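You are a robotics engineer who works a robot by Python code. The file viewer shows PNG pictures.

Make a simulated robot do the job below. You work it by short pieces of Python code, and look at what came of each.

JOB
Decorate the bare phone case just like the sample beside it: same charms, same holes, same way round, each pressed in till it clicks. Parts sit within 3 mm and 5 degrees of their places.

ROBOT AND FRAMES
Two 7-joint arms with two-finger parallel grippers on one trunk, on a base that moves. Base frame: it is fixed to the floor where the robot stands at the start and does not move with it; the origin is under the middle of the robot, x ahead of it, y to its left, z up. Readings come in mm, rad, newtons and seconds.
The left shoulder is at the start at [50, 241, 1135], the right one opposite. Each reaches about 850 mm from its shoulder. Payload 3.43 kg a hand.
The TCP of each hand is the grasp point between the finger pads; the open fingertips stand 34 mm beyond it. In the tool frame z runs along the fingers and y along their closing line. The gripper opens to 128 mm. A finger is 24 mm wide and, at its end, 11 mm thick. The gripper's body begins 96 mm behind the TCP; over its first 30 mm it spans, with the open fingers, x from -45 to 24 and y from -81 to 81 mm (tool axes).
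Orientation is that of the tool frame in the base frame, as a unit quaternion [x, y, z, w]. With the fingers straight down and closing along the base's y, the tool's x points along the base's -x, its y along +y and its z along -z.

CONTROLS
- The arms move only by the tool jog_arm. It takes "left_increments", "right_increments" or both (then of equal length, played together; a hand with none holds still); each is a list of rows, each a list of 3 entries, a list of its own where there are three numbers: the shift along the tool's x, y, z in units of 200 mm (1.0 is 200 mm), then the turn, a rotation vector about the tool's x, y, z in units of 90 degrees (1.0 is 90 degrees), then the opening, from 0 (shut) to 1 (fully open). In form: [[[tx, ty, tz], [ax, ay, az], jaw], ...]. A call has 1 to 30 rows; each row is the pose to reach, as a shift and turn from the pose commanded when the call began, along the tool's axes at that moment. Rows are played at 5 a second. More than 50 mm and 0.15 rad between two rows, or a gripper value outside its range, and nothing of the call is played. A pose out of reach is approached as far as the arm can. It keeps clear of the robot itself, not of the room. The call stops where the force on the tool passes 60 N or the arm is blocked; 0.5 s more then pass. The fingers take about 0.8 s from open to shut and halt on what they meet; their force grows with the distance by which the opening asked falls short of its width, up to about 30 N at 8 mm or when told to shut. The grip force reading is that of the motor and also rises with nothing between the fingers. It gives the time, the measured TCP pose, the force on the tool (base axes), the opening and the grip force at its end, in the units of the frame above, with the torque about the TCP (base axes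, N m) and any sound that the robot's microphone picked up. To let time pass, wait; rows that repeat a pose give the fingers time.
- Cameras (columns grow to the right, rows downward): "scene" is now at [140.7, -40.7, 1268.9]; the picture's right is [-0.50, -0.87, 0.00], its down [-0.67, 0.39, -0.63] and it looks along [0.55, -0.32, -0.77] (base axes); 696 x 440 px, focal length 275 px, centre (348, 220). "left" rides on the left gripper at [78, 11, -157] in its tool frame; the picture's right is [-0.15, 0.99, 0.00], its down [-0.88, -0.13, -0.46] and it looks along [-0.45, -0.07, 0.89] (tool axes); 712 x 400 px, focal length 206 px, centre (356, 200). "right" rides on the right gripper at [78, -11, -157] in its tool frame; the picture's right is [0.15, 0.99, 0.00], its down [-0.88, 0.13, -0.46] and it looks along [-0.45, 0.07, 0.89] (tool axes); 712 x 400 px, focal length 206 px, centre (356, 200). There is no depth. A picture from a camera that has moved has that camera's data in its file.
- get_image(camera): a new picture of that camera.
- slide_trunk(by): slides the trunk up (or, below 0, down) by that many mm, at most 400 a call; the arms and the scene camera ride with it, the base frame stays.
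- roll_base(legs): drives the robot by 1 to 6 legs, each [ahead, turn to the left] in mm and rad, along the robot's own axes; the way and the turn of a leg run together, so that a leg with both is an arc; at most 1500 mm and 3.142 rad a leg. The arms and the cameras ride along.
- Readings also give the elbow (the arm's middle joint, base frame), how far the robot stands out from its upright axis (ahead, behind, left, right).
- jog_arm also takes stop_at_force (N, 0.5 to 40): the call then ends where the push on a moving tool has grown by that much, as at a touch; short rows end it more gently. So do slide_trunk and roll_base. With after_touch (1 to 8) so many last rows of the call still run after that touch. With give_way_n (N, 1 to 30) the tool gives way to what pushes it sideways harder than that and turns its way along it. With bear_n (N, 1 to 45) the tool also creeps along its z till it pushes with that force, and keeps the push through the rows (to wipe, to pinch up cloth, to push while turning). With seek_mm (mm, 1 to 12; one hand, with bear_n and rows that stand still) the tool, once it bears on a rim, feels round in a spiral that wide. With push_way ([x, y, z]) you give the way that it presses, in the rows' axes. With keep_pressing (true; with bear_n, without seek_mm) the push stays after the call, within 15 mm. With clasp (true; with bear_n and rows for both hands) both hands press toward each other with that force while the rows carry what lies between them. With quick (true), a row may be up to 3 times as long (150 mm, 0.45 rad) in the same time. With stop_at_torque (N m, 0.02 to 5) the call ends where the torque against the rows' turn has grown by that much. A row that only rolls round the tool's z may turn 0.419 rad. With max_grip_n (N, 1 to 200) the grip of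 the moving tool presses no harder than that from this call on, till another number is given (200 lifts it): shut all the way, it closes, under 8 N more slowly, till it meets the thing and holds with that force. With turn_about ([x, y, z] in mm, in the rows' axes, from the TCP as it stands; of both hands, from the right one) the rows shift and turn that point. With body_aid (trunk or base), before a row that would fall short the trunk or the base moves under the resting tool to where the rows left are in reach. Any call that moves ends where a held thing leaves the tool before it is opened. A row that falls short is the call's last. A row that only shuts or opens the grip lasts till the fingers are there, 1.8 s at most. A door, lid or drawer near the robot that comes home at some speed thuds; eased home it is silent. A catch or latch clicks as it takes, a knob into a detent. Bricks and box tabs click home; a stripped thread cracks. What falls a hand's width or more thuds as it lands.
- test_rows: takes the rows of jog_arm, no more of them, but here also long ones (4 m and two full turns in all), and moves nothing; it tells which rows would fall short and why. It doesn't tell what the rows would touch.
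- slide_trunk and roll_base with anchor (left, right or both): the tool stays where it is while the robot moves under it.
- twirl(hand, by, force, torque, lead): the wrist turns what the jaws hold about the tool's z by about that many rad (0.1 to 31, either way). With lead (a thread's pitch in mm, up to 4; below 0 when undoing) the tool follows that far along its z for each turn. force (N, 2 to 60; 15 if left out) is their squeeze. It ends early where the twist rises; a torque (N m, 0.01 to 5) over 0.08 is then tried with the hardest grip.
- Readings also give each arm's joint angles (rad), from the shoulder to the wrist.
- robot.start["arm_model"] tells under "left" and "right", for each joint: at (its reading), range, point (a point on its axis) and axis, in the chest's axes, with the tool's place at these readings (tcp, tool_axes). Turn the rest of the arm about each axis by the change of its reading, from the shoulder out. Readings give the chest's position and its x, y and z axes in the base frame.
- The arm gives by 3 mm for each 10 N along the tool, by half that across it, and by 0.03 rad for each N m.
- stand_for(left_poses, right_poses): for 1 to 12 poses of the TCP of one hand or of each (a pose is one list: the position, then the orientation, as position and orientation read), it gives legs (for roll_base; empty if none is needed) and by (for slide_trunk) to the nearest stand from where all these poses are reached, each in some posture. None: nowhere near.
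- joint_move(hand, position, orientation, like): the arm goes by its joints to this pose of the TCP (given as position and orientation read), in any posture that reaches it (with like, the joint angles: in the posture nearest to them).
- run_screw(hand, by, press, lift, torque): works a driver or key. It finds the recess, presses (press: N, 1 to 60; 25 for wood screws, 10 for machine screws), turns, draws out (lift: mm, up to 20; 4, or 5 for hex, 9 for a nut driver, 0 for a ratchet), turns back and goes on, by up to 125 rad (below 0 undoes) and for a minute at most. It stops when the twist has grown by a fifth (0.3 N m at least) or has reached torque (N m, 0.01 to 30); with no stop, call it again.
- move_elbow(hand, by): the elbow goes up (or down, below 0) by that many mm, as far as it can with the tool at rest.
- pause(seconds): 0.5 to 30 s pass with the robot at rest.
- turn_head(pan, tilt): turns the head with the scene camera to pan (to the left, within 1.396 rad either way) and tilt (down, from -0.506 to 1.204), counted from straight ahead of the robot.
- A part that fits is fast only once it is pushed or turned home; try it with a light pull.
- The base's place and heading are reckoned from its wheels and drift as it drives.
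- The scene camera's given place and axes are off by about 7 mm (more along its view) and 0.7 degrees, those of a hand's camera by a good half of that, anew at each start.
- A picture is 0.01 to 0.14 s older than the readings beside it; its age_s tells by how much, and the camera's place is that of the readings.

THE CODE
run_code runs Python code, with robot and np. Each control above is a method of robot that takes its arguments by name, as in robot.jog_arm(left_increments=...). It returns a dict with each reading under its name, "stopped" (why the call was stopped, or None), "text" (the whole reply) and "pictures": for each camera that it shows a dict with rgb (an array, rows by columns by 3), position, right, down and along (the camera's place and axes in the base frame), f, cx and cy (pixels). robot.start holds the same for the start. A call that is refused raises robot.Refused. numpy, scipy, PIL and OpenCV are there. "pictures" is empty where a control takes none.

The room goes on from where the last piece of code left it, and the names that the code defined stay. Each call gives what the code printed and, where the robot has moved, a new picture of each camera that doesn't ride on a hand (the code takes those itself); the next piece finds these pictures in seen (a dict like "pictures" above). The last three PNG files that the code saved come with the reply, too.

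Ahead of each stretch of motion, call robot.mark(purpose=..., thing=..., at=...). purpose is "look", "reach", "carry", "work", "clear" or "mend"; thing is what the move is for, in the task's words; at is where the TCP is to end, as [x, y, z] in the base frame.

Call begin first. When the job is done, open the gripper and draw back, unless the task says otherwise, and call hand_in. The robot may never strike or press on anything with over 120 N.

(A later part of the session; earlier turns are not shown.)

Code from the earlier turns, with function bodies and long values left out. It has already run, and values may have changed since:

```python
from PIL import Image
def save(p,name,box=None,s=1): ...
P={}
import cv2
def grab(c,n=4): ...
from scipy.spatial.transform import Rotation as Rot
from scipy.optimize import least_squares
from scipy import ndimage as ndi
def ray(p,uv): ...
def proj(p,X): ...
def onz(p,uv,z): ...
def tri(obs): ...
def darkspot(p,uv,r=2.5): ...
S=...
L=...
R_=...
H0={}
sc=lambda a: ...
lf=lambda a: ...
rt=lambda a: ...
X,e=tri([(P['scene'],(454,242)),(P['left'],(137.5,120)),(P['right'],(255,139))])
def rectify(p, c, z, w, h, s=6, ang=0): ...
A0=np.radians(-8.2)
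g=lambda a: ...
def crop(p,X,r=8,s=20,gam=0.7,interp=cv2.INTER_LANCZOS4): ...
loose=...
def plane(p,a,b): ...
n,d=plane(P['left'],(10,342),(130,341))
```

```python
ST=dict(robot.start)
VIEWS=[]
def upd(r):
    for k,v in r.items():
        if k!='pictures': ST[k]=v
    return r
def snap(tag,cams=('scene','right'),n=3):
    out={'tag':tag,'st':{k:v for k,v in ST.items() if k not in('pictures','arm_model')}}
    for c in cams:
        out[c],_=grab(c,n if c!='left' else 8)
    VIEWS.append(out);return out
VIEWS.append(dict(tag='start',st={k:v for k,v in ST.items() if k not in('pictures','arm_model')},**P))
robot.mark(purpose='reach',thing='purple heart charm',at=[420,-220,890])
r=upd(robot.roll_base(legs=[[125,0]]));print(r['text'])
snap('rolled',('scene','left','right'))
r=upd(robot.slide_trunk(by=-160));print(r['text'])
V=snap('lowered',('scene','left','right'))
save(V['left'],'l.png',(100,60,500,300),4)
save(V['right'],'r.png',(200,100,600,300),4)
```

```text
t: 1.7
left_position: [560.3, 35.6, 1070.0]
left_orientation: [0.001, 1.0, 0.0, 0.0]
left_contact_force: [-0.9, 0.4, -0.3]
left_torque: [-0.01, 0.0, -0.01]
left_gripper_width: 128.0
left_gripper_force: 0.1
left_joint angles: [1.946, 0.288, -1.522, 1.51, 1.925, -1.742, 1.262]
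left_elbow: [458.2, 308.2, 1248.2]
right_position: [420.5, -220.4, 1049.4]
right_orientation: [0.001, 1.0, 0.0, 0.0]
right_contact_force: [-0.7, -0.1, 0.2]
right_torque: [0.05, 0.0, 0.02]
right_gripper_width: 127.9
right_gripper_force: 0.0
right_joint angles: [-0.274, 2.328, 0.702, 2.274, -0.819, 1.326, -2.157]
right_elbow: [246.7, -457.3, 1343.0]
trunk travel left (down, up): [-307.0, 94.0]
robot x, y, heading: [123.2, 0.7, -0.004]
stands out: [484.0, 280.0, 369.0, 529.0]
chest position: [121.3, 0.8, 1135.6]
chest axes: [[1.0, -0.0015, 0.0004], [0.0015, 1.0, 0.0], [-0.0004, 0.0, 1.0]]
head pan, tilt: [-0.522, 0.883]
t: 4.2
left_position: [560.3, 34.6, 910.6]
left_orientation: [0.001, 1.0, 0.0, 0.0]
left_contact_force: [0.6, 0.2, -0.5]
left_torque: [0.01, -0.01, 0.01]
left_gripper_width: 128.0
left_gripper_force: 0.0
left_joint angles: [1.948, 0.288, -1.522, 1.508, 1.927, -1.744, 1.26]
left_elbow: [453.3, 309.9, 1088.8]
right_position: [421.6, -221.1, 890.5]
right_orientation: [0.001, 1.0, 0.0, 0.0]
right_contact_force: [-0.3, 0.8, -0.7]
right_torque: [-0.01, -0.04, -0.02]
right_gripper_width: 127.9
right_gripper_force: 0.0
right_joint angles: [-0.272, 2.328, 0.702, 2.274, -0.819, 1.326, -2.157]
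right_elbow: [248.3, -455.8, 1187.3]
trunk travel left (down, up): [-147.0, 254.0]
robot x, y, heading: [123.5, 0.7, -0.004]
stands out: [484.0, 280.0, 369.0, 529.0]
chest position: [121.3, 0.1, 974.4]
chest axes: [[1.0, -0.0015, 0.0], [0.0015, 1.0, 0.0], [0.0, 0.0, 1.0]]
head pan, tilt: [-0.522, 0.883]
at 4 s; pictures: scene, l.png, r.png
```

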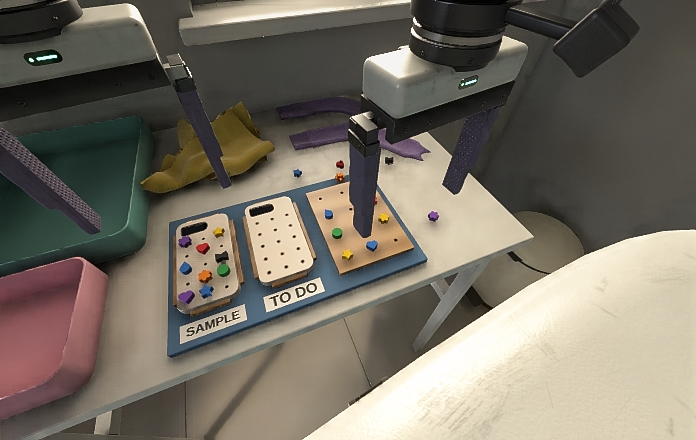

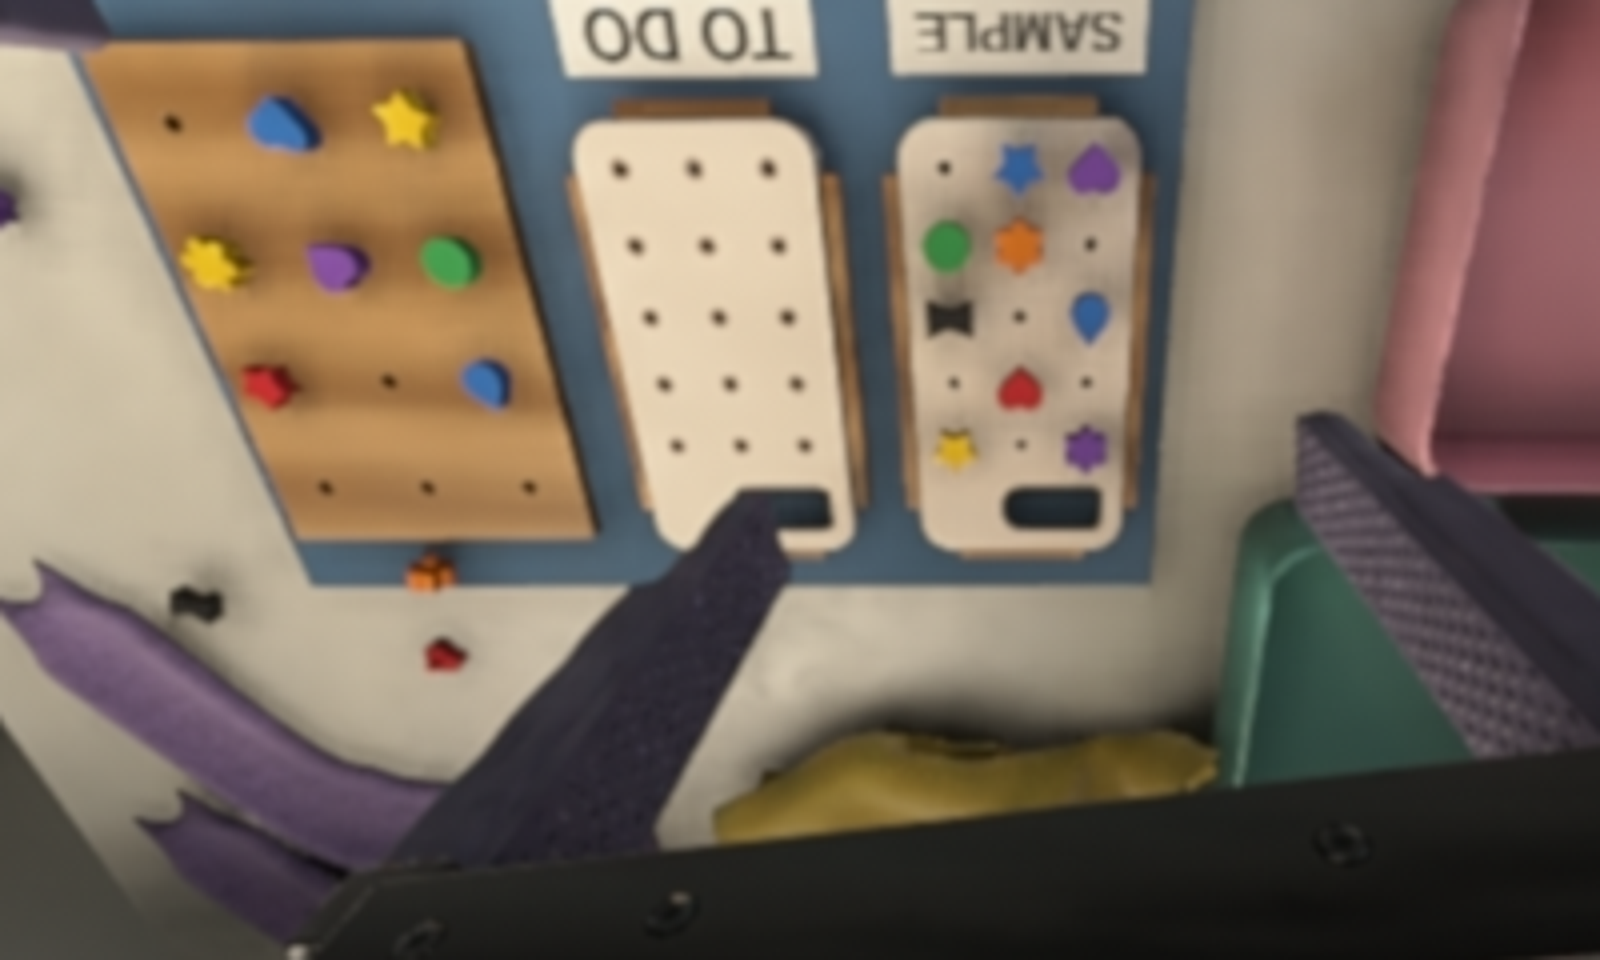

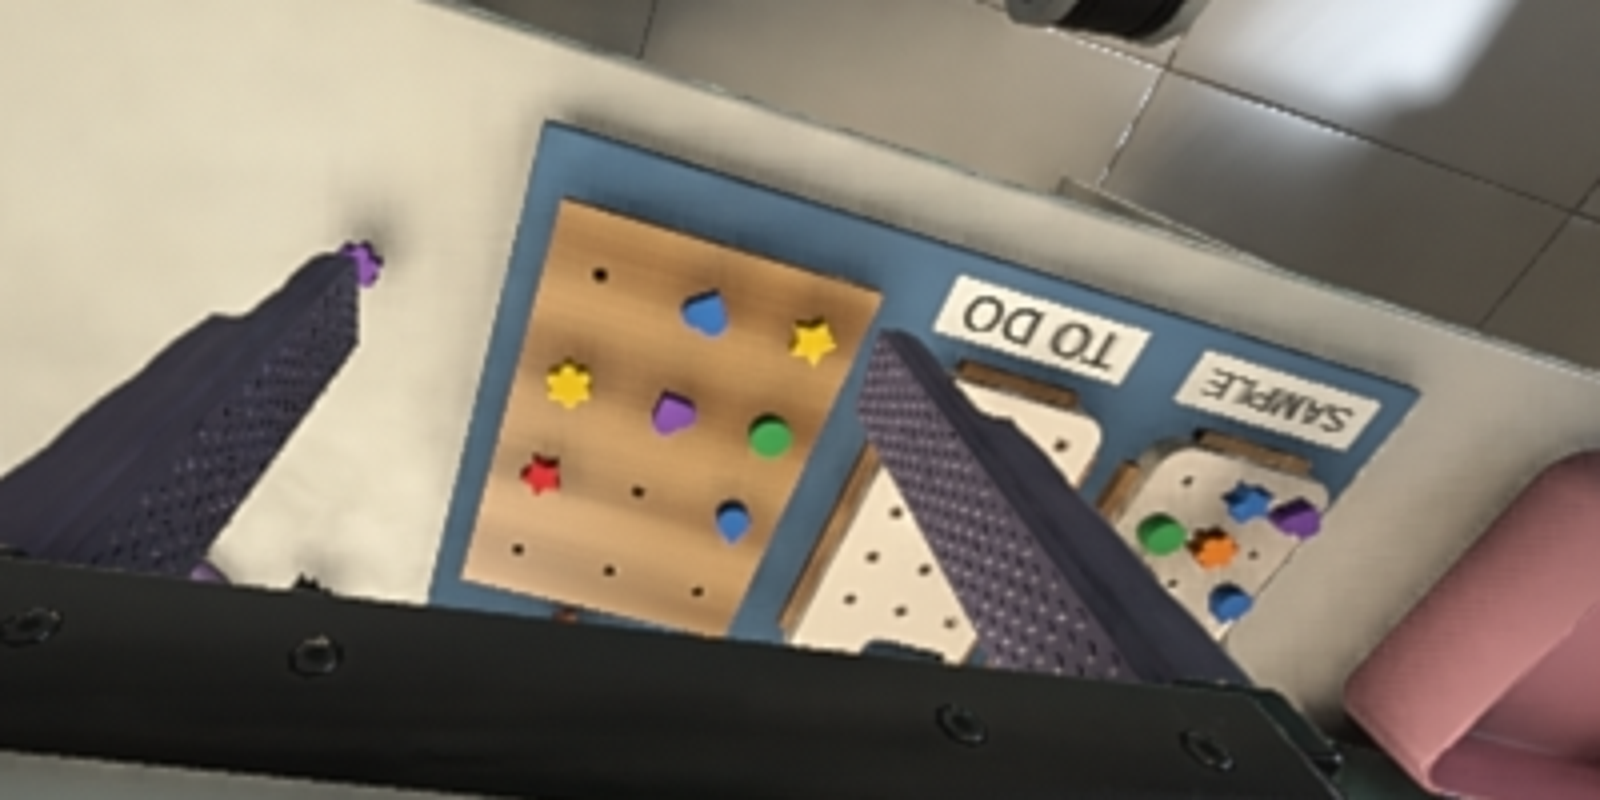

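```python
def Rz(a): return Rot.from_rotvec([0,0,a]).as_matrix()
def camR(p):
    M=np.stack([p['right'],p['down'],p['along']],1);U,_,Vt=np.linalg.svd(M);return U@Vt
def adj(p,d):
    R=camR(p);q=dict(p);q['position']=p['position']+R@d[:3];R2=R@Rot.from_rotvec(d[3:6]*1e-3).as_matrix()
    q['right'],q['down'],q['along']=R2.T;return q
# world: case x,y,z,yaw(deg),pitch ; sample dx,dy,dyaw ; board x,y,z,yaw,px,py
W=np.array([525.5,-68.4,766.7,-8.2,24.0, 0,107,0, 509,-195.3,763,-8.2,42,41])
def casept(i,j,W_=None):
    w=W if W_ is None else W_
    return w[:3]+Rz(np.radians(w[3]))@np.array([(2-i)*w[4],(1-j)*w[4],0])
def samppt(i,j,W_=None):
    w=W if W_ is None else W_
    return w[:3]+Rz(np.radians(w[3]))@(np.array([w[5],w[6],0])+Rz(np.radians(w[7]))@np.array([(2-i)*w[4],(1-j)*w[4],0]))
def boardpt(i,j,W_=None):
    w=W if W_ is None else W_
    return w[8:11]+Rz(np.radians(w[11]))@np.array([(1.5-i)*w[12],(1-j)*w[13],0])
KEYS=[('c',i,j) for i in range(5) for j in range(3)]+[('s',)+k for k in [(0,1),(1,0),(1,2),(2,1),(3,0),(4,2)]]+[('b',i,j) for i in range(4) for j in range(3)]
FULL={('b',1,0),('b',1,2),('b',2,0),('b',2,1),('b',2,2),('b',3,0),('b',3,1)}
def allpts(w): return np.array([dict(c=casept,s=samppt,b=boardpt)[k[0]](k[1],k[2],w) for k in KEYS])
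MOUNT={c:np.zeros(6) for c in ['scene','left','right']}
def detect(p,c,sr=5):
    g=p['f32'].mean(2);X=allpts(W);out={}
    for n,k in enumerate(KEYS):
        if k in FULL: continue
        dep=(X[n]-p['position'])@p['along']
        if dep<50: continue
        u,v=proj(p,X[n])
        if not(16<u<g.shape[1]-16 and 16<v<g.shape[0]-16): continue
        ring=proj(p,X[n]+2.1*np.array([[np.cos(a),np.sin(a),0] for a in np.linspace(0,6.28,12)]))
        rad=np.linalg.norm(ring-[u,v],axis=1).max()+(2.2 if c=='left' else 1.3)
        x0,y0=int(u),int(v);sub=g[y0-15:y0+16,x0-15:x0+16]
        dog=ndi.gaussian_filter(sub,3)-ndi.gaussian_filter(sub,1)
        dd=dog[15-sr:16+sr,15-sr:16+sr];a,b=np.unravel_index(dd.argmax(),dd.shape)
        try:
            with np.errstate(all='ignore'): uv=darkspot(p,(x0-sr+b+.5,y0-sr+a+.5),rad)
            if not np.isfinite(uv).all(): continue
        except Exception: continue
        an=np.linspace(0,6.28,20)
        rv=ndi.map_coordinates(g,[uv[1]-.5+(rad+.6)*np.sin(an),uv[0]-.5+(rad+.6)*np.cos(an)],order=1)
        cv=ndi.map_coordinates(g,[[uv[1]-.5],[uv[0]-.5]],order=1)[0]
        if rv.mean()-cv>25 and rv.std()<0.10*(rv.mean()-cv) and rv.mean()>70: out[n]=uv
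    return out
def bundle(views,verbose=True):
    global W
    items=[(V,c) for V in views for c in ['scene','left','right'] if c in V and len(V.get('det_'+c,{}))>=3]
    cams=['scene','left','right']
    x0=np.concatenate([W]+[MOUNT[c] for c in cams]+[V.get('d_'+c,np.zeros(6)) for V,c in items])
    pre=[(camR(V[c]),V[c]['position'],np.array(list(V['det_'+c].keys())),np.array(list(V['det_'+c].values())),V[c]['f'],np.array([V[c]['cx'],V[c]['cy']]),cams.index(c),(4 if V['tag']=='start' else 1)) for V,c in items]
    def res(x):
        X=allpts(x[:14]);out=[]
        D=x[14:].reshape(-1,6);RR=Rot.from_rotvec(D[:,3:]*1e-3).as_matrix()
        for n,(R,o,idx,uv,f,cc,ci,lo) in enumerate(pre):
            o1=o+R@D[ci,:3];R1=R@RR[ci];o2=o1+R1@D[3+n,:3];R2=R1@RR[3+n]
            Y=(X[idx]-o2)@R2
            out.append(((cc+f*Y[:,:2]/Y[:,2:]-uv)/0.12).ravel())
            out.append(D[3+n]/np.array([.4,.4,.4,1.2,1.2,1.2])/lo)
        out.append((D[:3]/np.array([[5,5,7,9,9,9],[3,3,4,5,5,5],[3,3,4,5,5,5]])).ravel())
        out.append([(x[4]-24)/0.02])
        return np.concatenate(out)
    s=least_squares(res,x0,loss='soft_l1',f_scale=2,max_nfev=25);x=s.x
    W=x[:14]
    for i,c in enumerate(cams): MOUNT[c]=x[14+6*i:20+6*i]
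    X=allpts(W)
    for n,(V,c) in enumerate(items):
        V['d_'+c]=x[32+6*n:38+6*n];V['c_'+c]=adj(adj(V[c],MOUNT[c]),V['d_'+c])
        e=np.array([proj(V['c_'+c],X[k])-uv for k,uv in V['det_'+c].items()])
        if verbose: print(V['tag'],c,len(e),'rms %.2f'%e.std(),V['d_'+c])
    cov=np.linalg.inv(s.jac.T@s.jac);sd=np.sqrt(np.diag(cov))
    print('W',W,'\nsd',sd[:14]);print(MOUNT,sd[26:32])
for V in VIEWS:
    for c in ['scene','left','right']: V['det_'+c]=detect(adj(V[c],MOUNT[c]),c,4)
bundle(VIEWS)
V=VIEWS[-1]
Image.fromarray(np.hstack([rectify(V['c_'+c],samppt(2,1),W[2]+5,80,125,7,np.radians(W[3])) for c in ['scene','left','right']])).save('a.png')
Image.fromarray(np.hstack([rectify(V['c_'+c],boardpt(2,1),W[10]+6,110,110,7,np.radians(W[3])) for c in ['scene','right']])).save('b.png')
Image.fromarray(np.vstack([np.hstack([crop(p,X,10,16) for X in loose.values()]) for p in [V['c_scene'],V['c_left'],VIEWS[1]['c_right'],VIEWS[1]['c_left']]])).save('c.png')
```

```text
start scene 24 rms 0.09 [ 0.49  1.59 -0.22 -1.24  1.45  0.4 ]
start left 16 rms 0.10 [-0.52 -1.41 -2.19 -0.47  1.01  1.02]
start right 17 rms 0.07 [ 1.09 -1.47  0.23  2.52 -1.77  0.64]
rolled scene 25 rms 0.10 [ 0.25  0.13 -1.06 -0.23  0.19 -0.02]
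rolled left 15 rms 0.13 [-0.46  0.08 -0.49 -0.02 -1.96 -0.89]
rolled right 11 rms 0.12 [ 0.16 -0.12 -0.61  0.32  0.76  0.31]
lowered scene 24 rms 0.13 [-0.3  -0.21  1.1   0.48 -0.3   0.06]
lowered left 26 rms 0.18 [ 0.48 -0.01  0.73 -0.17  2.1   0.82]
lowered right 13 rms 0.14 [-0.23  0.23  0.56 -0.46 -0.72 -0.44]
W [ 525.92  -68.6   766.79   -8.27   23.97    0.07  106.06    0.32  510.03 -195.86  762.09   -8.47   42.67   40.42] 
sd [2.23 2.1  2.58 0.19 0.03 0.11 0.15 0.09 2.27 2.1  2.6  0.19 0.07 0.1 ]
{'scene': array([-1.17,  2.77, -1.29, 11.31, -1.1 ,  3.67]), 'left': array([-0.91, -0.47,  0.95, -4.1 ,  2.26,  0.15]), 'right': array([-0.04,  1.42, -1.11,  0.39, -1.19, -1.42])} [2.08 2.15 2.68 2.27 2.29 2.95]
at 4 s; pictures: a.png, b.png, c.png
```

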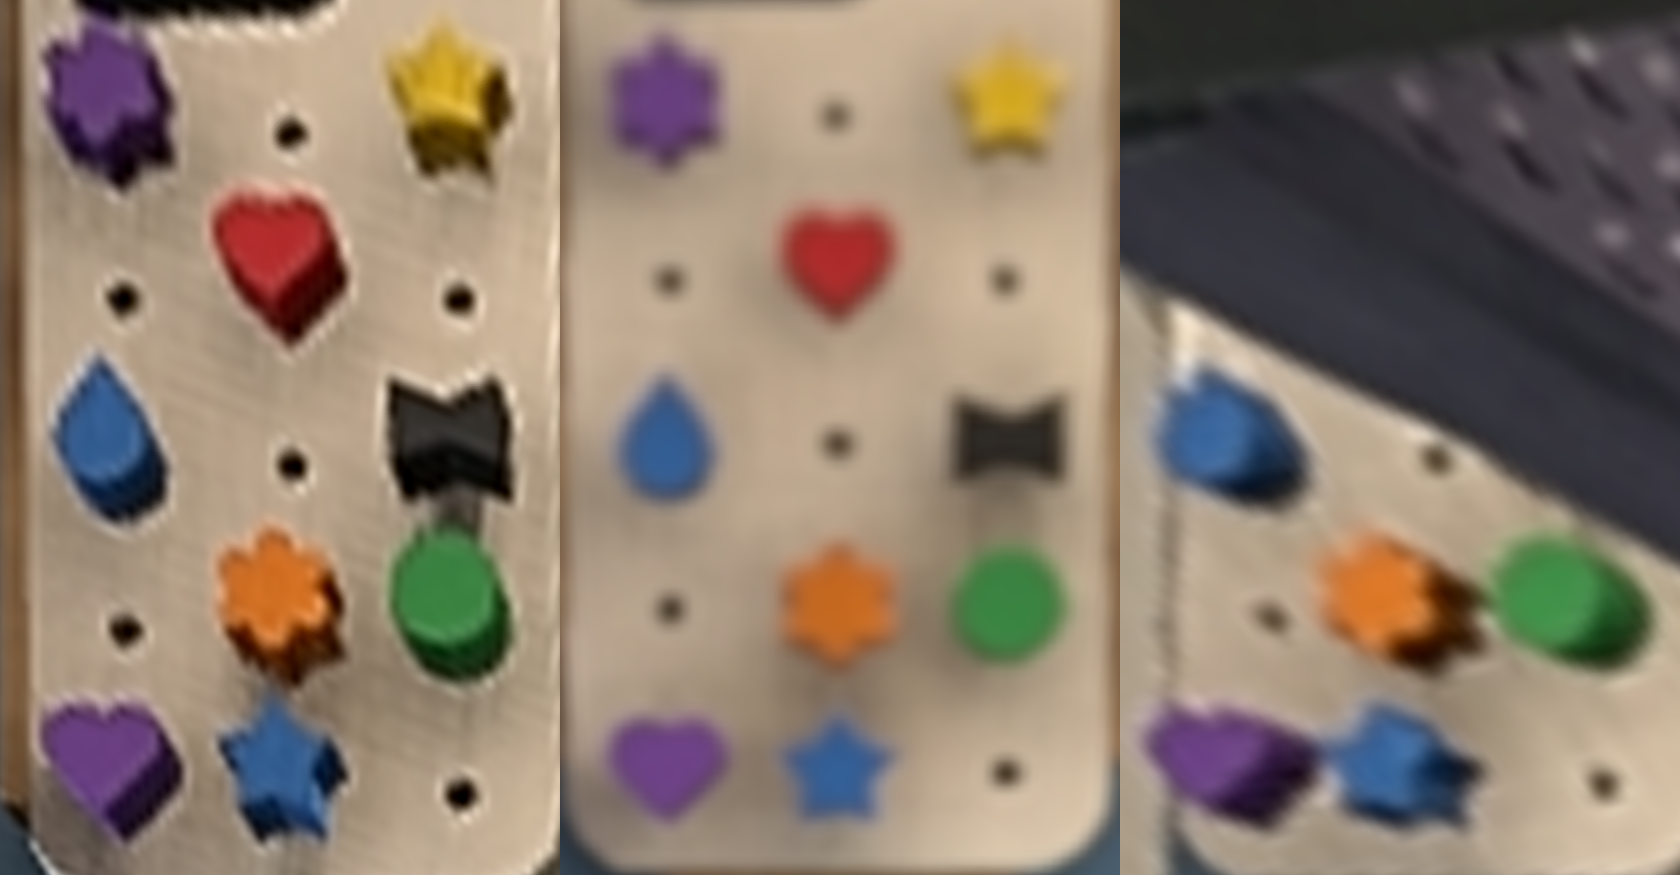

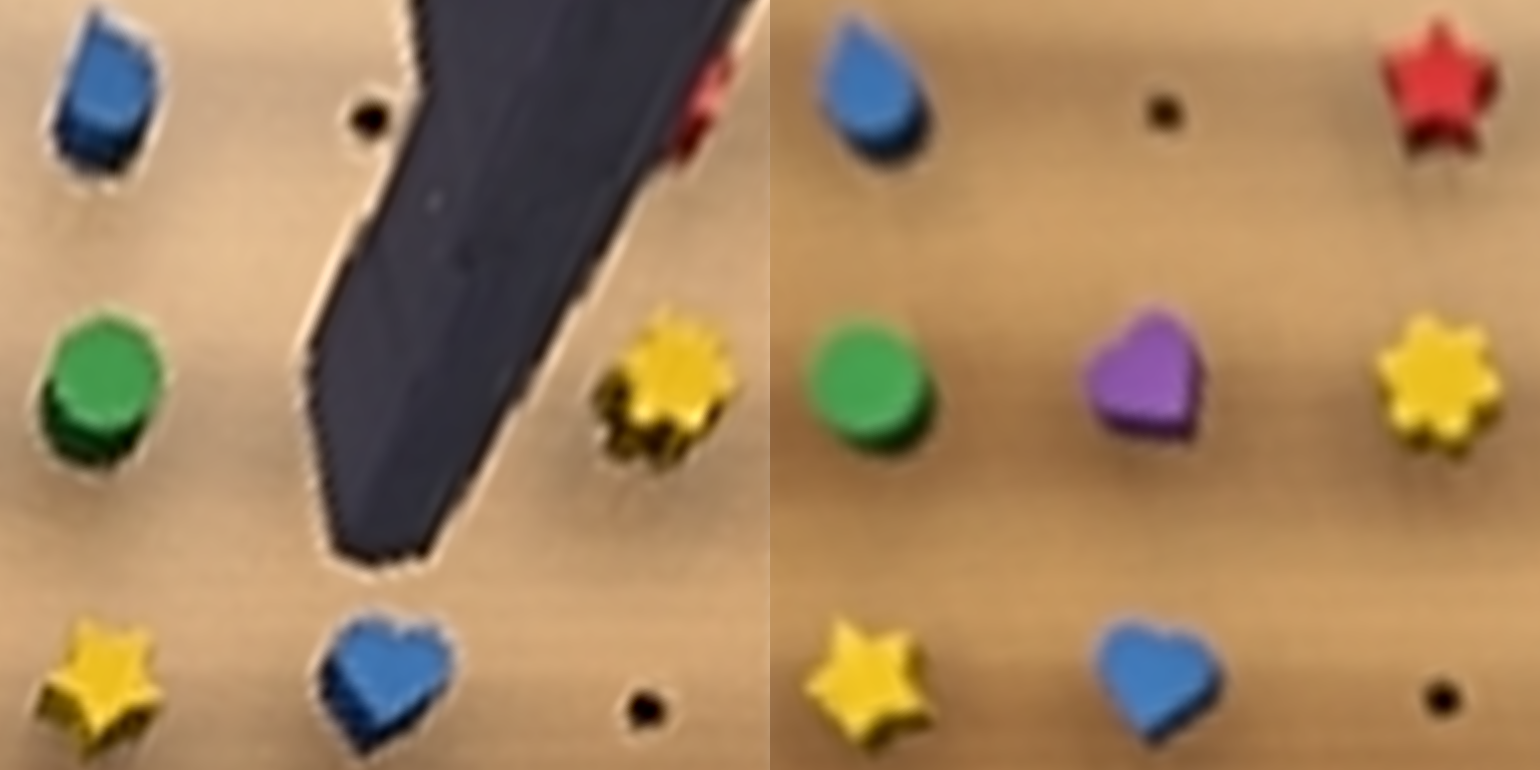

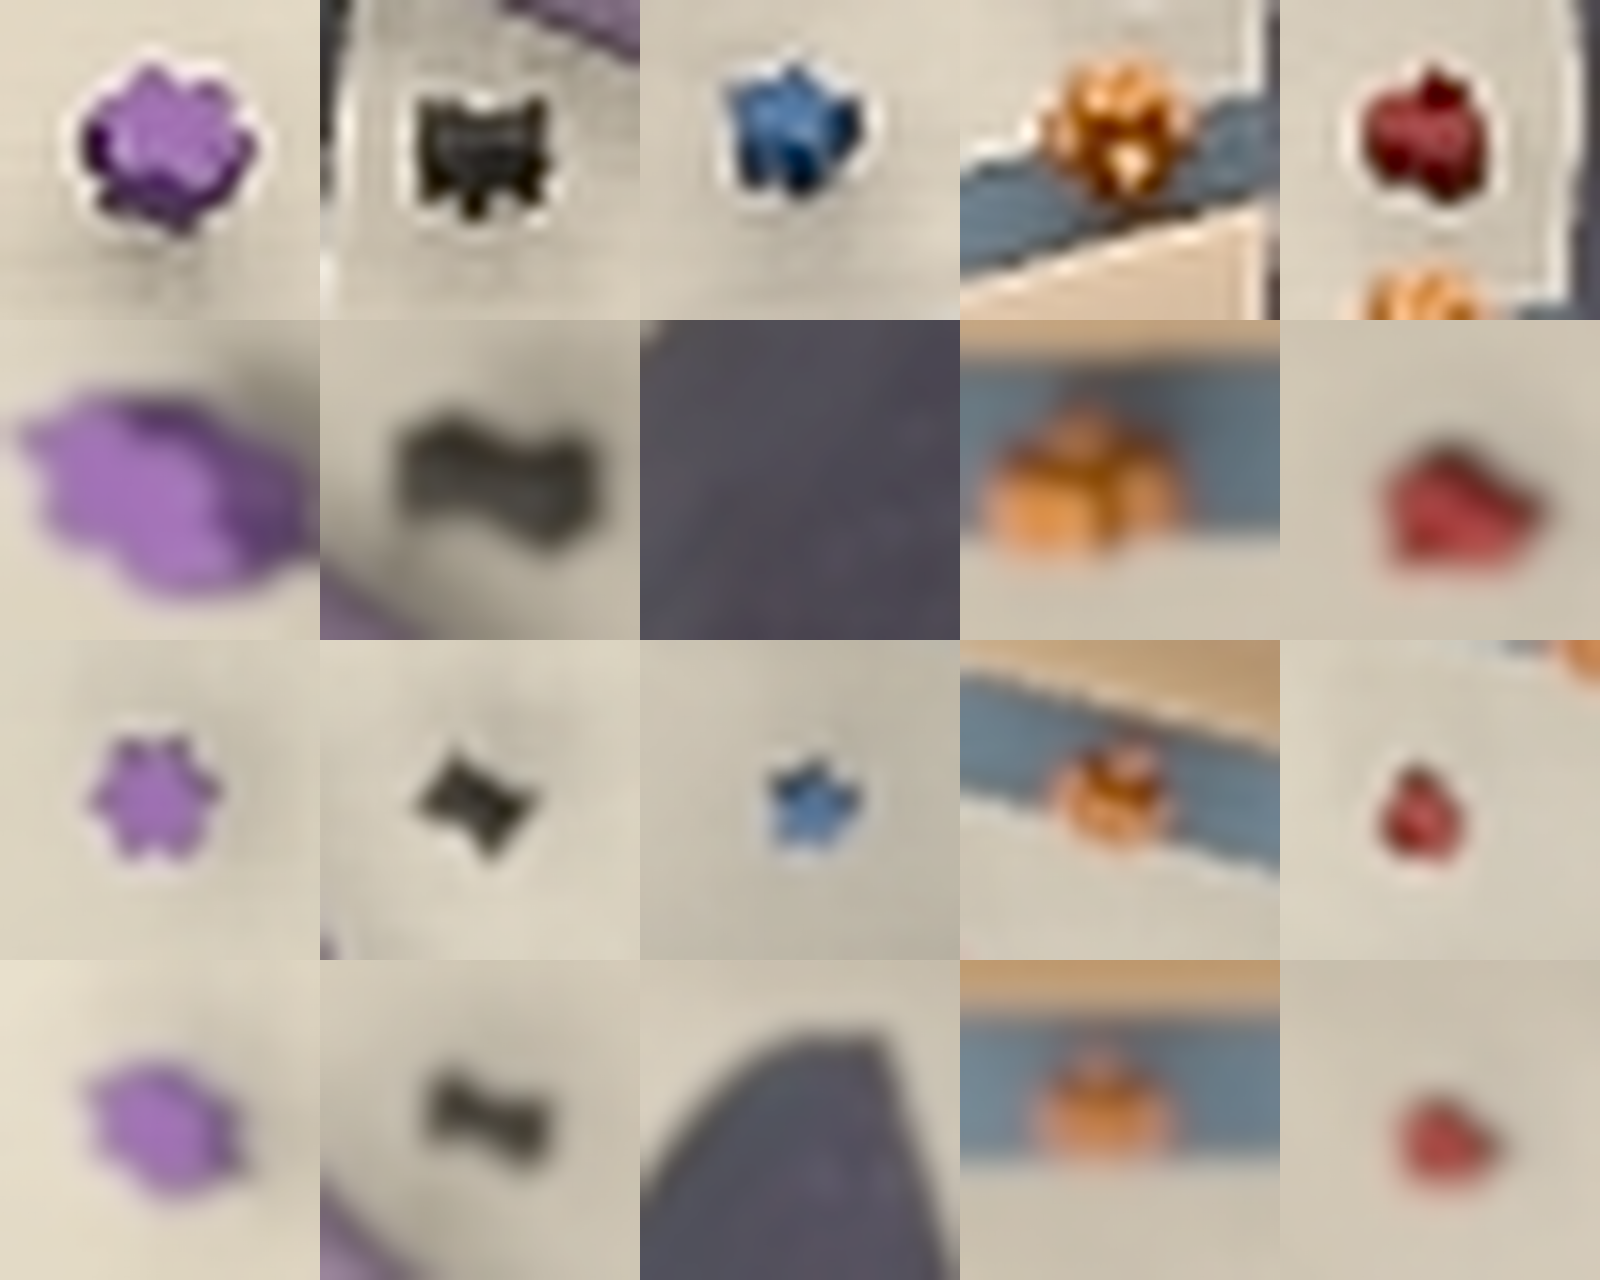

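```python
from scipy.spatial.transform import Slerp
RD=np.diag([-1.,1,-1])
def Rdown(yaw_deg): return Rz(np.radians(yaw_deg))@RD
def pose(h='right'): return np.array(ST[h+'_position'],float),Rot.from_quat(ST[h+'_orientation']).as_matrix()
JAW={'left':1.0,'right':1.0}
def torow(p0,R0,p,R,j): return [list(map(float,R0.T@(p-p0)/200)),list(map(float,Rot.from_matrix(R0.T@R).as_rotvec()/(np.pi/2))),float(np.clip(j,0,1))]
def path(h,wps,n=None,step=32,rstep=0.125,start=None,smooth=0.06,nmin=2):
    # wps: list of (pos,R,opening mm or None); corners are rounded, speed eased
    p0,R0=start or pose(h)
    ps=[p0]+[np.array(w[0],float) for w in wps];Rs=[R0]+[w[1] for w in wps];js=[JAW[h]]
    for w in wps: js.append(js[-1] if len(w)<3 or w[2] is None else w[2]/128)
    L=[0]
    for i in range(len(wps)):
        L.append(L[-1]+max(np.linalg.norm(ps[i+1]-ps[i])/step,Rot.from_matrix(Rs[i].T@Rs[i+1]).magnitude()/rstep,1e-3))
    L=np.array(L);N=n or int(min(30,max(nmin,np.ceil(L[-1]+1.5))))
    v=np.ones(N)
    if N>=4: v[0]=.45;v[-1]=.3;v[-2]=.75
    s=np.cumsum(v)/v.sum()*L[-1];s[-1]=L[-1]
    sl=Slerp(L,Rot.from_matrix(Rs));ps=np.array(ps);rows=[]
    for t in s:
        w=min(0.5,t,L[-1]-t);tt=t+np.linspace(-w,w,9)
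        p=np.array([np.interp(tt,L,ps[:,k]).mean() for k in range(3)])
        rows.append(torow(p0,R0,p,sl(t).as_matrix(),np.interp(t,L,js)))
    return rows
def brief(r,h='right'):
    p,R=pose(h)
    print('t',r.get('t'),'stopped:',r['stopped'],'| pos',p,'yaw %.1f'%np.degrees(np.arctan2(-R[0,1],R[1,1])),'z',np.round(R[:,2],3).tolist(),'F',r.get(h+'_contact_force'),'T',r.get(h+'_torque'),'w',r.get(h+'_gripper_width'),'gf',r.get(h+'_gripper_force'))
    for l in r['text'].split('\n'):
        if not l.startswith(('t:','left_','right_','trunk travel','robot x','stands out','chest','head pan')) or 'mean' in l and l.startswith(h): print('   ',l)
def jog(h,rows,**kw):
    r=upd(robot.jog_arm(**{h+'_increments':rows},**kw));JAW[h]=rows[-1][2];brief(r,h);return r
def go(wps,h='right',kw={},**k): return jog(h,path(h,wps,**k),**kw)
b=boardpt(2,1);print(b)
tgt=np.array([b[0],b[1],b[2]+34+30])
rl=path('left',[((545,235,910),Rdown(0))]);rr=path('right',[(tgt,Rdown(-9),32)],n=len(rl))
print(robot.test_rows(left_increments=rl,right_increments=rr)['text'])
robot.mark(purpose='reach',thing='purple heart charm',at=[float(b[0]),float(b[1]),float(b[2]+36)])
r=upd(robot.jog_arm(left_increments=rl,right_increments=rr));JAW['right']=32/128;print(r['text'])
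V=snap('hover_pheart',('scene','left','right'))
save(V['right'],'r.png',(200,80,600,300),4)
save(V['left'],'l.png',None,2)
```

```text
[ 488.93 -192.72  762.09]
every row is in reach
t: 6.4
left_position: [545.7, 235.5, 910.4]
left_orientation: [0.001, 1.0, 0.0, 0.0]
left_contact_force: [0.9, -0.5, -0.5]
left_torque: [-0.04, 0.02, 0.0]
left_gripper_width: 128.0
left_gripper_force: 0.0
left_joint angles: [1.943, 0.866, -1.492, 1.799, 1.899, -1.861, 0.991]
left_elbow: [373.6, 462.7, 1053.9]
right_position: [489.8, -191.1, 825.4]
right_orientation: [0.076, 0.997, 0.003, -0.001]
right_contact_force: [-0.1, -0.2, 0.1]
right_torque: [0.02, 0.0, 0.0]
right_gripper_width: 31.8
right_gripper_force: 0.0
right_joint angles: [-0.693, 2.426, 0.846, 2.115, -1.04, 1.222, -1.925]
right_elbow: [336.0, -432.1, 1154.7]
left joints allow a turn about the tool's z of: [4.014, -2.094]
right joints allow a turn about the tool's z of: [4.887, -1.222]
trunk travel left (down, up): [-147.0, 254.0]
robot x, y, heading: [123.5, 0.7, -0.004]
stands out: [470.0, 280.0, 528.0, 505.0]
chest position: [122.9, 1.1, 974.8]
chest axes: [[1.0, -0.0015, 0.0], [0.0015, 1.0, 0.0], [0.0, 0.0, 1.0]]
head pan, tilt: [-0.522, 0.885]
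at 6 s; pictures: scene, r.png, l.png
```

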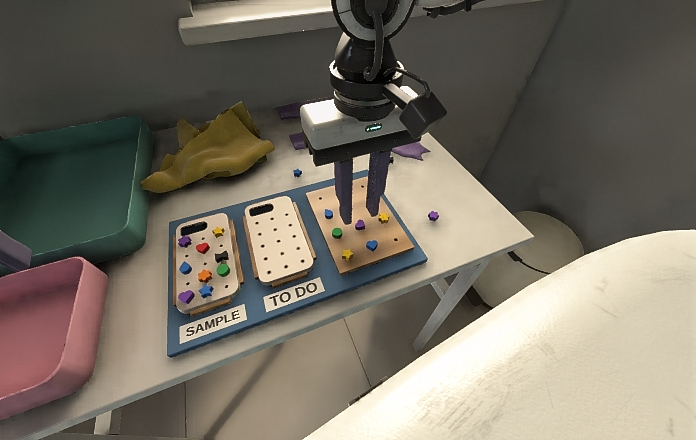

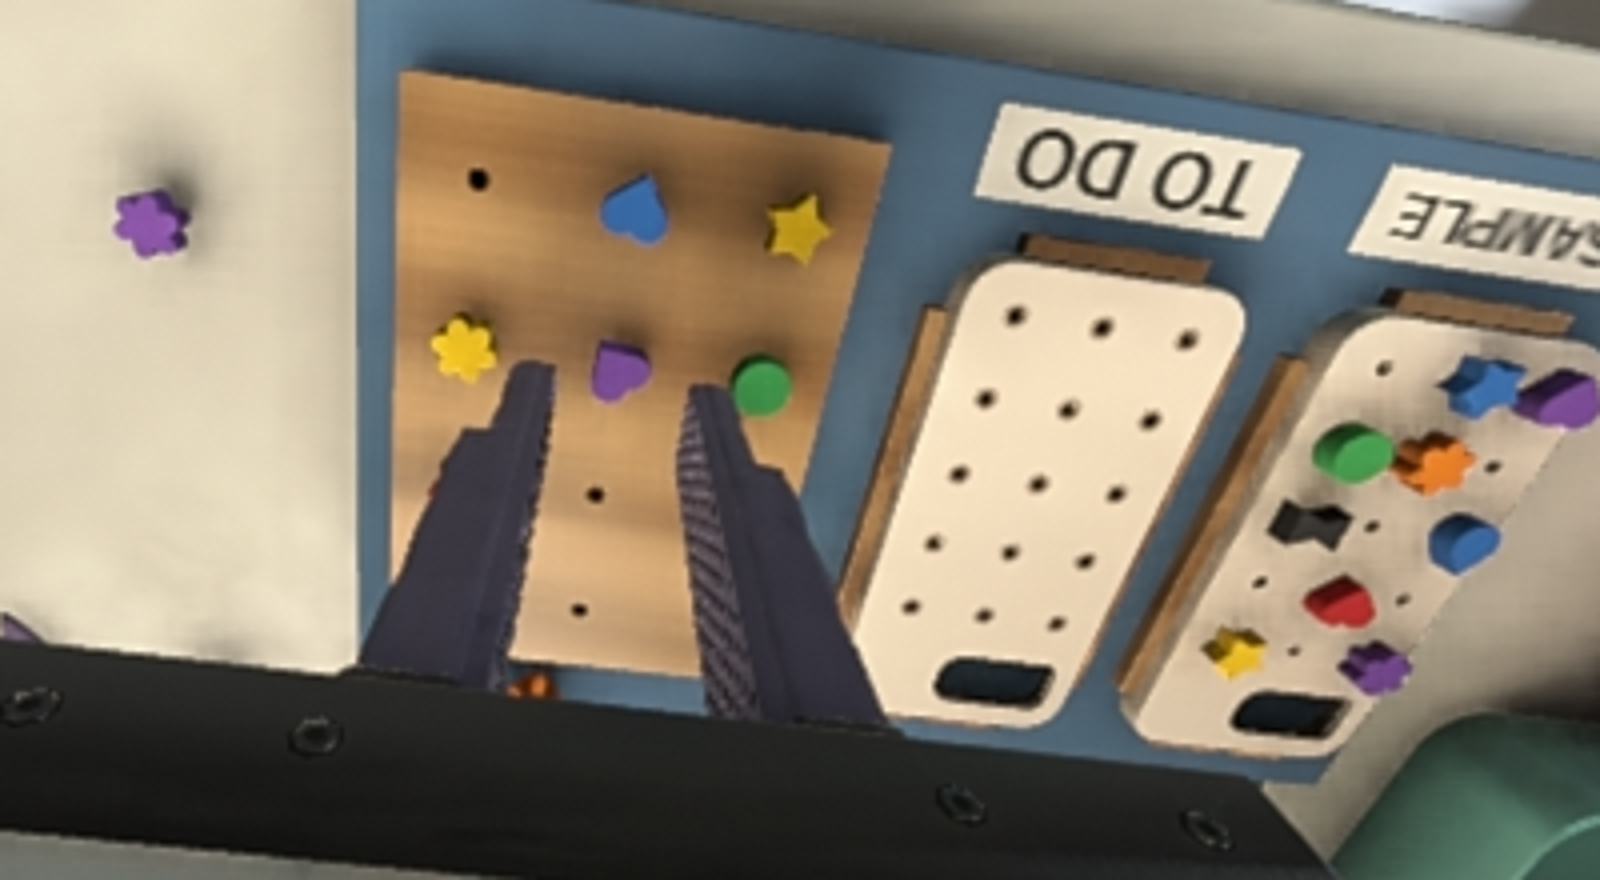

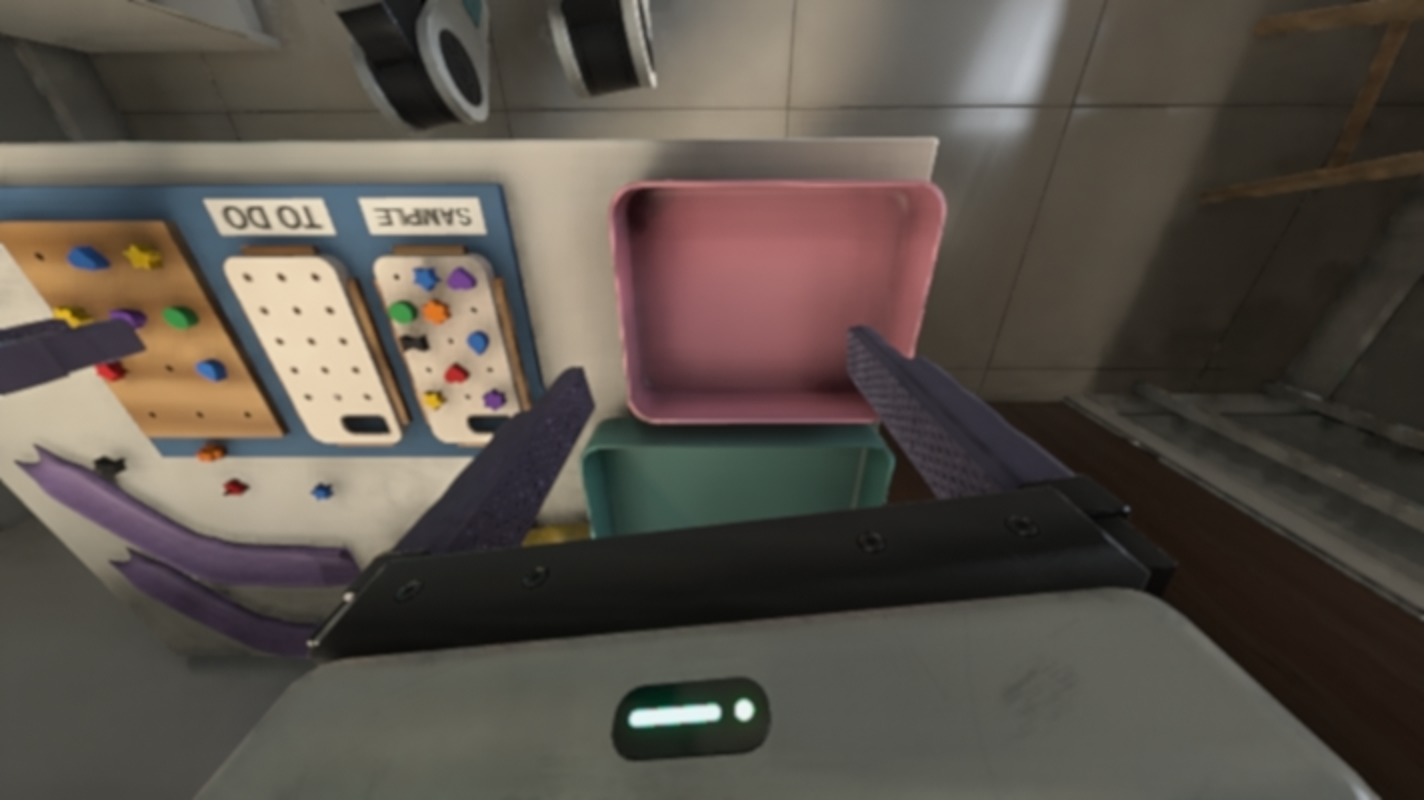

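```python
for c in ['scene','left','right']: V['det_'+c]=detect(adj(V[c],MOUNT[c]),c,4)
bundle(VIEWS)
def vpose(V,h='right'): return np.array(V['st'][h+'_position'],float),Rot.from_quat(V['st'][h+'_orientation']).as_matrix()
for U in VIEWS:
    p,R=vpose(U);print(U['tag'],R.T@(U['right']['position']-p),np.round(R.T@camR(U['right']),4).T.ravel().tolist())
for U in VIEWS:
    p,R=vpose(U,'left');print(U['tag'],R.T@(U['left']['position']-p),np.round(R.T@camR(U['left']),4).T.ravel().tolist())
def zoom(p,box,s=12,gam=.6,grid=5,pts=None,lines=None):
    x0,y0,x1,y1=[int(b) for b in box]
    im=np.pad(p['rgb'],((300,300),(300,300),(0,0)))[y0+300:y1+300,x0+300:x1+300]
    if im.shape[:2]!=(y1-y0,x1-x0): im=np.zeros((y1-y0,x1-x0,3),np.uint8)
    im=cv2.resize((255*(im/255.)**gam).astype(np.uint8),None,fx=s,fy=s,interpolation=cv2.INTER_CUBIC)
    if grid:
        for x in range(x0,x1):
            if x%grid==0:
                cv2.putText(im,str(x),((x-x0)*s-10,10),0,.35,(255,255,255))
                for y in range(y0,y1):
                    if y%grid==0: cv2.circle(im,((x-x0)*s,(y-y0)*s),1,(0,255,0),-1)
        for y in range(y0,y1):
            if y%grid==0: cv2.putText(im,str(y),(0,(y-y0)*s+4),0,.35,(255,255,255))
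    for q in (pts if pts is not None else []): cv2.circle(im,(int((q[0]-x0)*s),int((q[1]-y0)*s)),2,(255,0,0),-1)
    for l in (lines or []): cv2.polylines(im,[((l-[x0,y0])*s*16-8).astype(np.int32)],True,(0,255,255),1,cv2.LINE_AA,4)
    return im
Image.fromarray(np.hstack([zoom(VIEWS[0]['right'],(270,155,300,205),14),zoom(VIEWS[2]['right'],(270,155,300,205),14),zoom(VIEWS[2]['right'],(405,170,440,220),14)])).save('a.png')
Image.fromarray(zoom(V['right'],(315,155,395,215),16)).save('b.png')
Image.fromarray(zoom(V['scene'],(325,185,400,240),16)).save('c.png')
```

```text
start scene 24 rms 0.09 [ 0.04  1.88 -0.14 -1.1   1.14  0.47]
start left 16 rms 0.10 [-0.79 -1.13 -0.36 -0.7   0.97  1.05]
start right 17 rms 0.07 [ 1.3  -0.79  0.16  2.75 -1.69  0.82]
rolled scene 25 rms 0.10 [ 0.25  0.32 -1.12 -0.8   0.33 -0.35]
rolled left 15 rms 0.13 [-0.72  0.13 -0.1  -0.54 -2.42 -1.06]
rolled right 11 rms 0.12 [ 0.17 -0.09 -0.82  0.27  0.82  0.38]
lowered scene 24 rms 0.12 [-0.16 -0.2   0.36  0.57 -0.11  0.05]
lowered left 26 rms 0.19 [-0.17  0.08  1.92 -0.3   1.27  0.39]
lowered right 13 rms 0.13 [-0.31  0.53 -0.14 -1.44 -0.32 -0.32]
hover_pheart scene 24 rms 0.11 [-0.1  -0.2   0.36  0.45 -0.25  0.37]
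hover_pheart left 23 rms 0.12 [ 1.76 -0.15 -0.99  0.67  0.56  0.7 ]
hover_pheart right 24 rms 0.19 [ 0.05 -0.32  1.42  0.77 -0.5  -0.03]
W [ 525.38  -69.39  768.94   -8.46   23.82    0.07  105.33    0.29  509.2  -196.05  764.08   -8.62   42.5    40.18] 
sd [2.   1.92 2.65 0.14 0.06 0.09 0.28 0.06 1.99 1.93 2.66 0.14 0.12 0.13]
{'scene': array([-2.33,  1.83, -0.04, 11.16,  2.1 ,  6.1 ]), 'left': array([-1.23, -0.32, -0.19, -4.17,  0.49,  2.83]), 'right': array([ 0.47,  0.55, -0.51, -1.1 , -2.36,  1.45])} [1.93 1.9  2.55 1.48 1.47 2.22]
start [  78.3   -11.06 -158.64] [0.1475, 0.9891, -0.0007, -0.8797, 0.1308, -0.4571, -0.452, 0.0681, 0.8894]
rolled [  78.08  -11.76 -157.4 ] [0.1462, 0.9893, -0.0012, -0.8801, 0.1295, -0.4567, -0.4517, 0.0679, 0.8896]
lowered [  78.18  -10.86 -156.7 ] [0.1461, 0.9893, -0.0013, -0.881, 0.1295, -0.4551, -0.4501, 0.0677, 0.8904]
hover_pheart [  76.64  -10.46 -158.58] [0.1447, 0.9895, 0.0015, -0.8811, 0.1295, -0.4549, -0.4503, 0.0645, 0.8905]
start [  76.9   10.4 -157.2] [-0.1462, 0.9893, 0.0, -0.8806, -0.1301, -0.4557, -0.4508, -0.0667, 0.8901]
rolled [  77.02   11.05 -155.6 ] [-0.1463, 0.9892, -0.0, -0.8801, -0.1302, -0.4565, -0.4516, -0.0668, 0.8897]
lowered [  76.52   11.15 -157.1 ] [-0.1459, 0.9893, 0.0006, -0.8805, -0.1296, -0.456, -0.4511, -0.067, 0.89]
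hover_pheart [  77.42    9.55 -156.8 ] [-0.1449, 0.9894, -0.0002, -0.8803, -0.129, -0.4565, -0.4517, -0.066, 0.8897]
at 6 s; pictures: a.png, b.png, c.png
```

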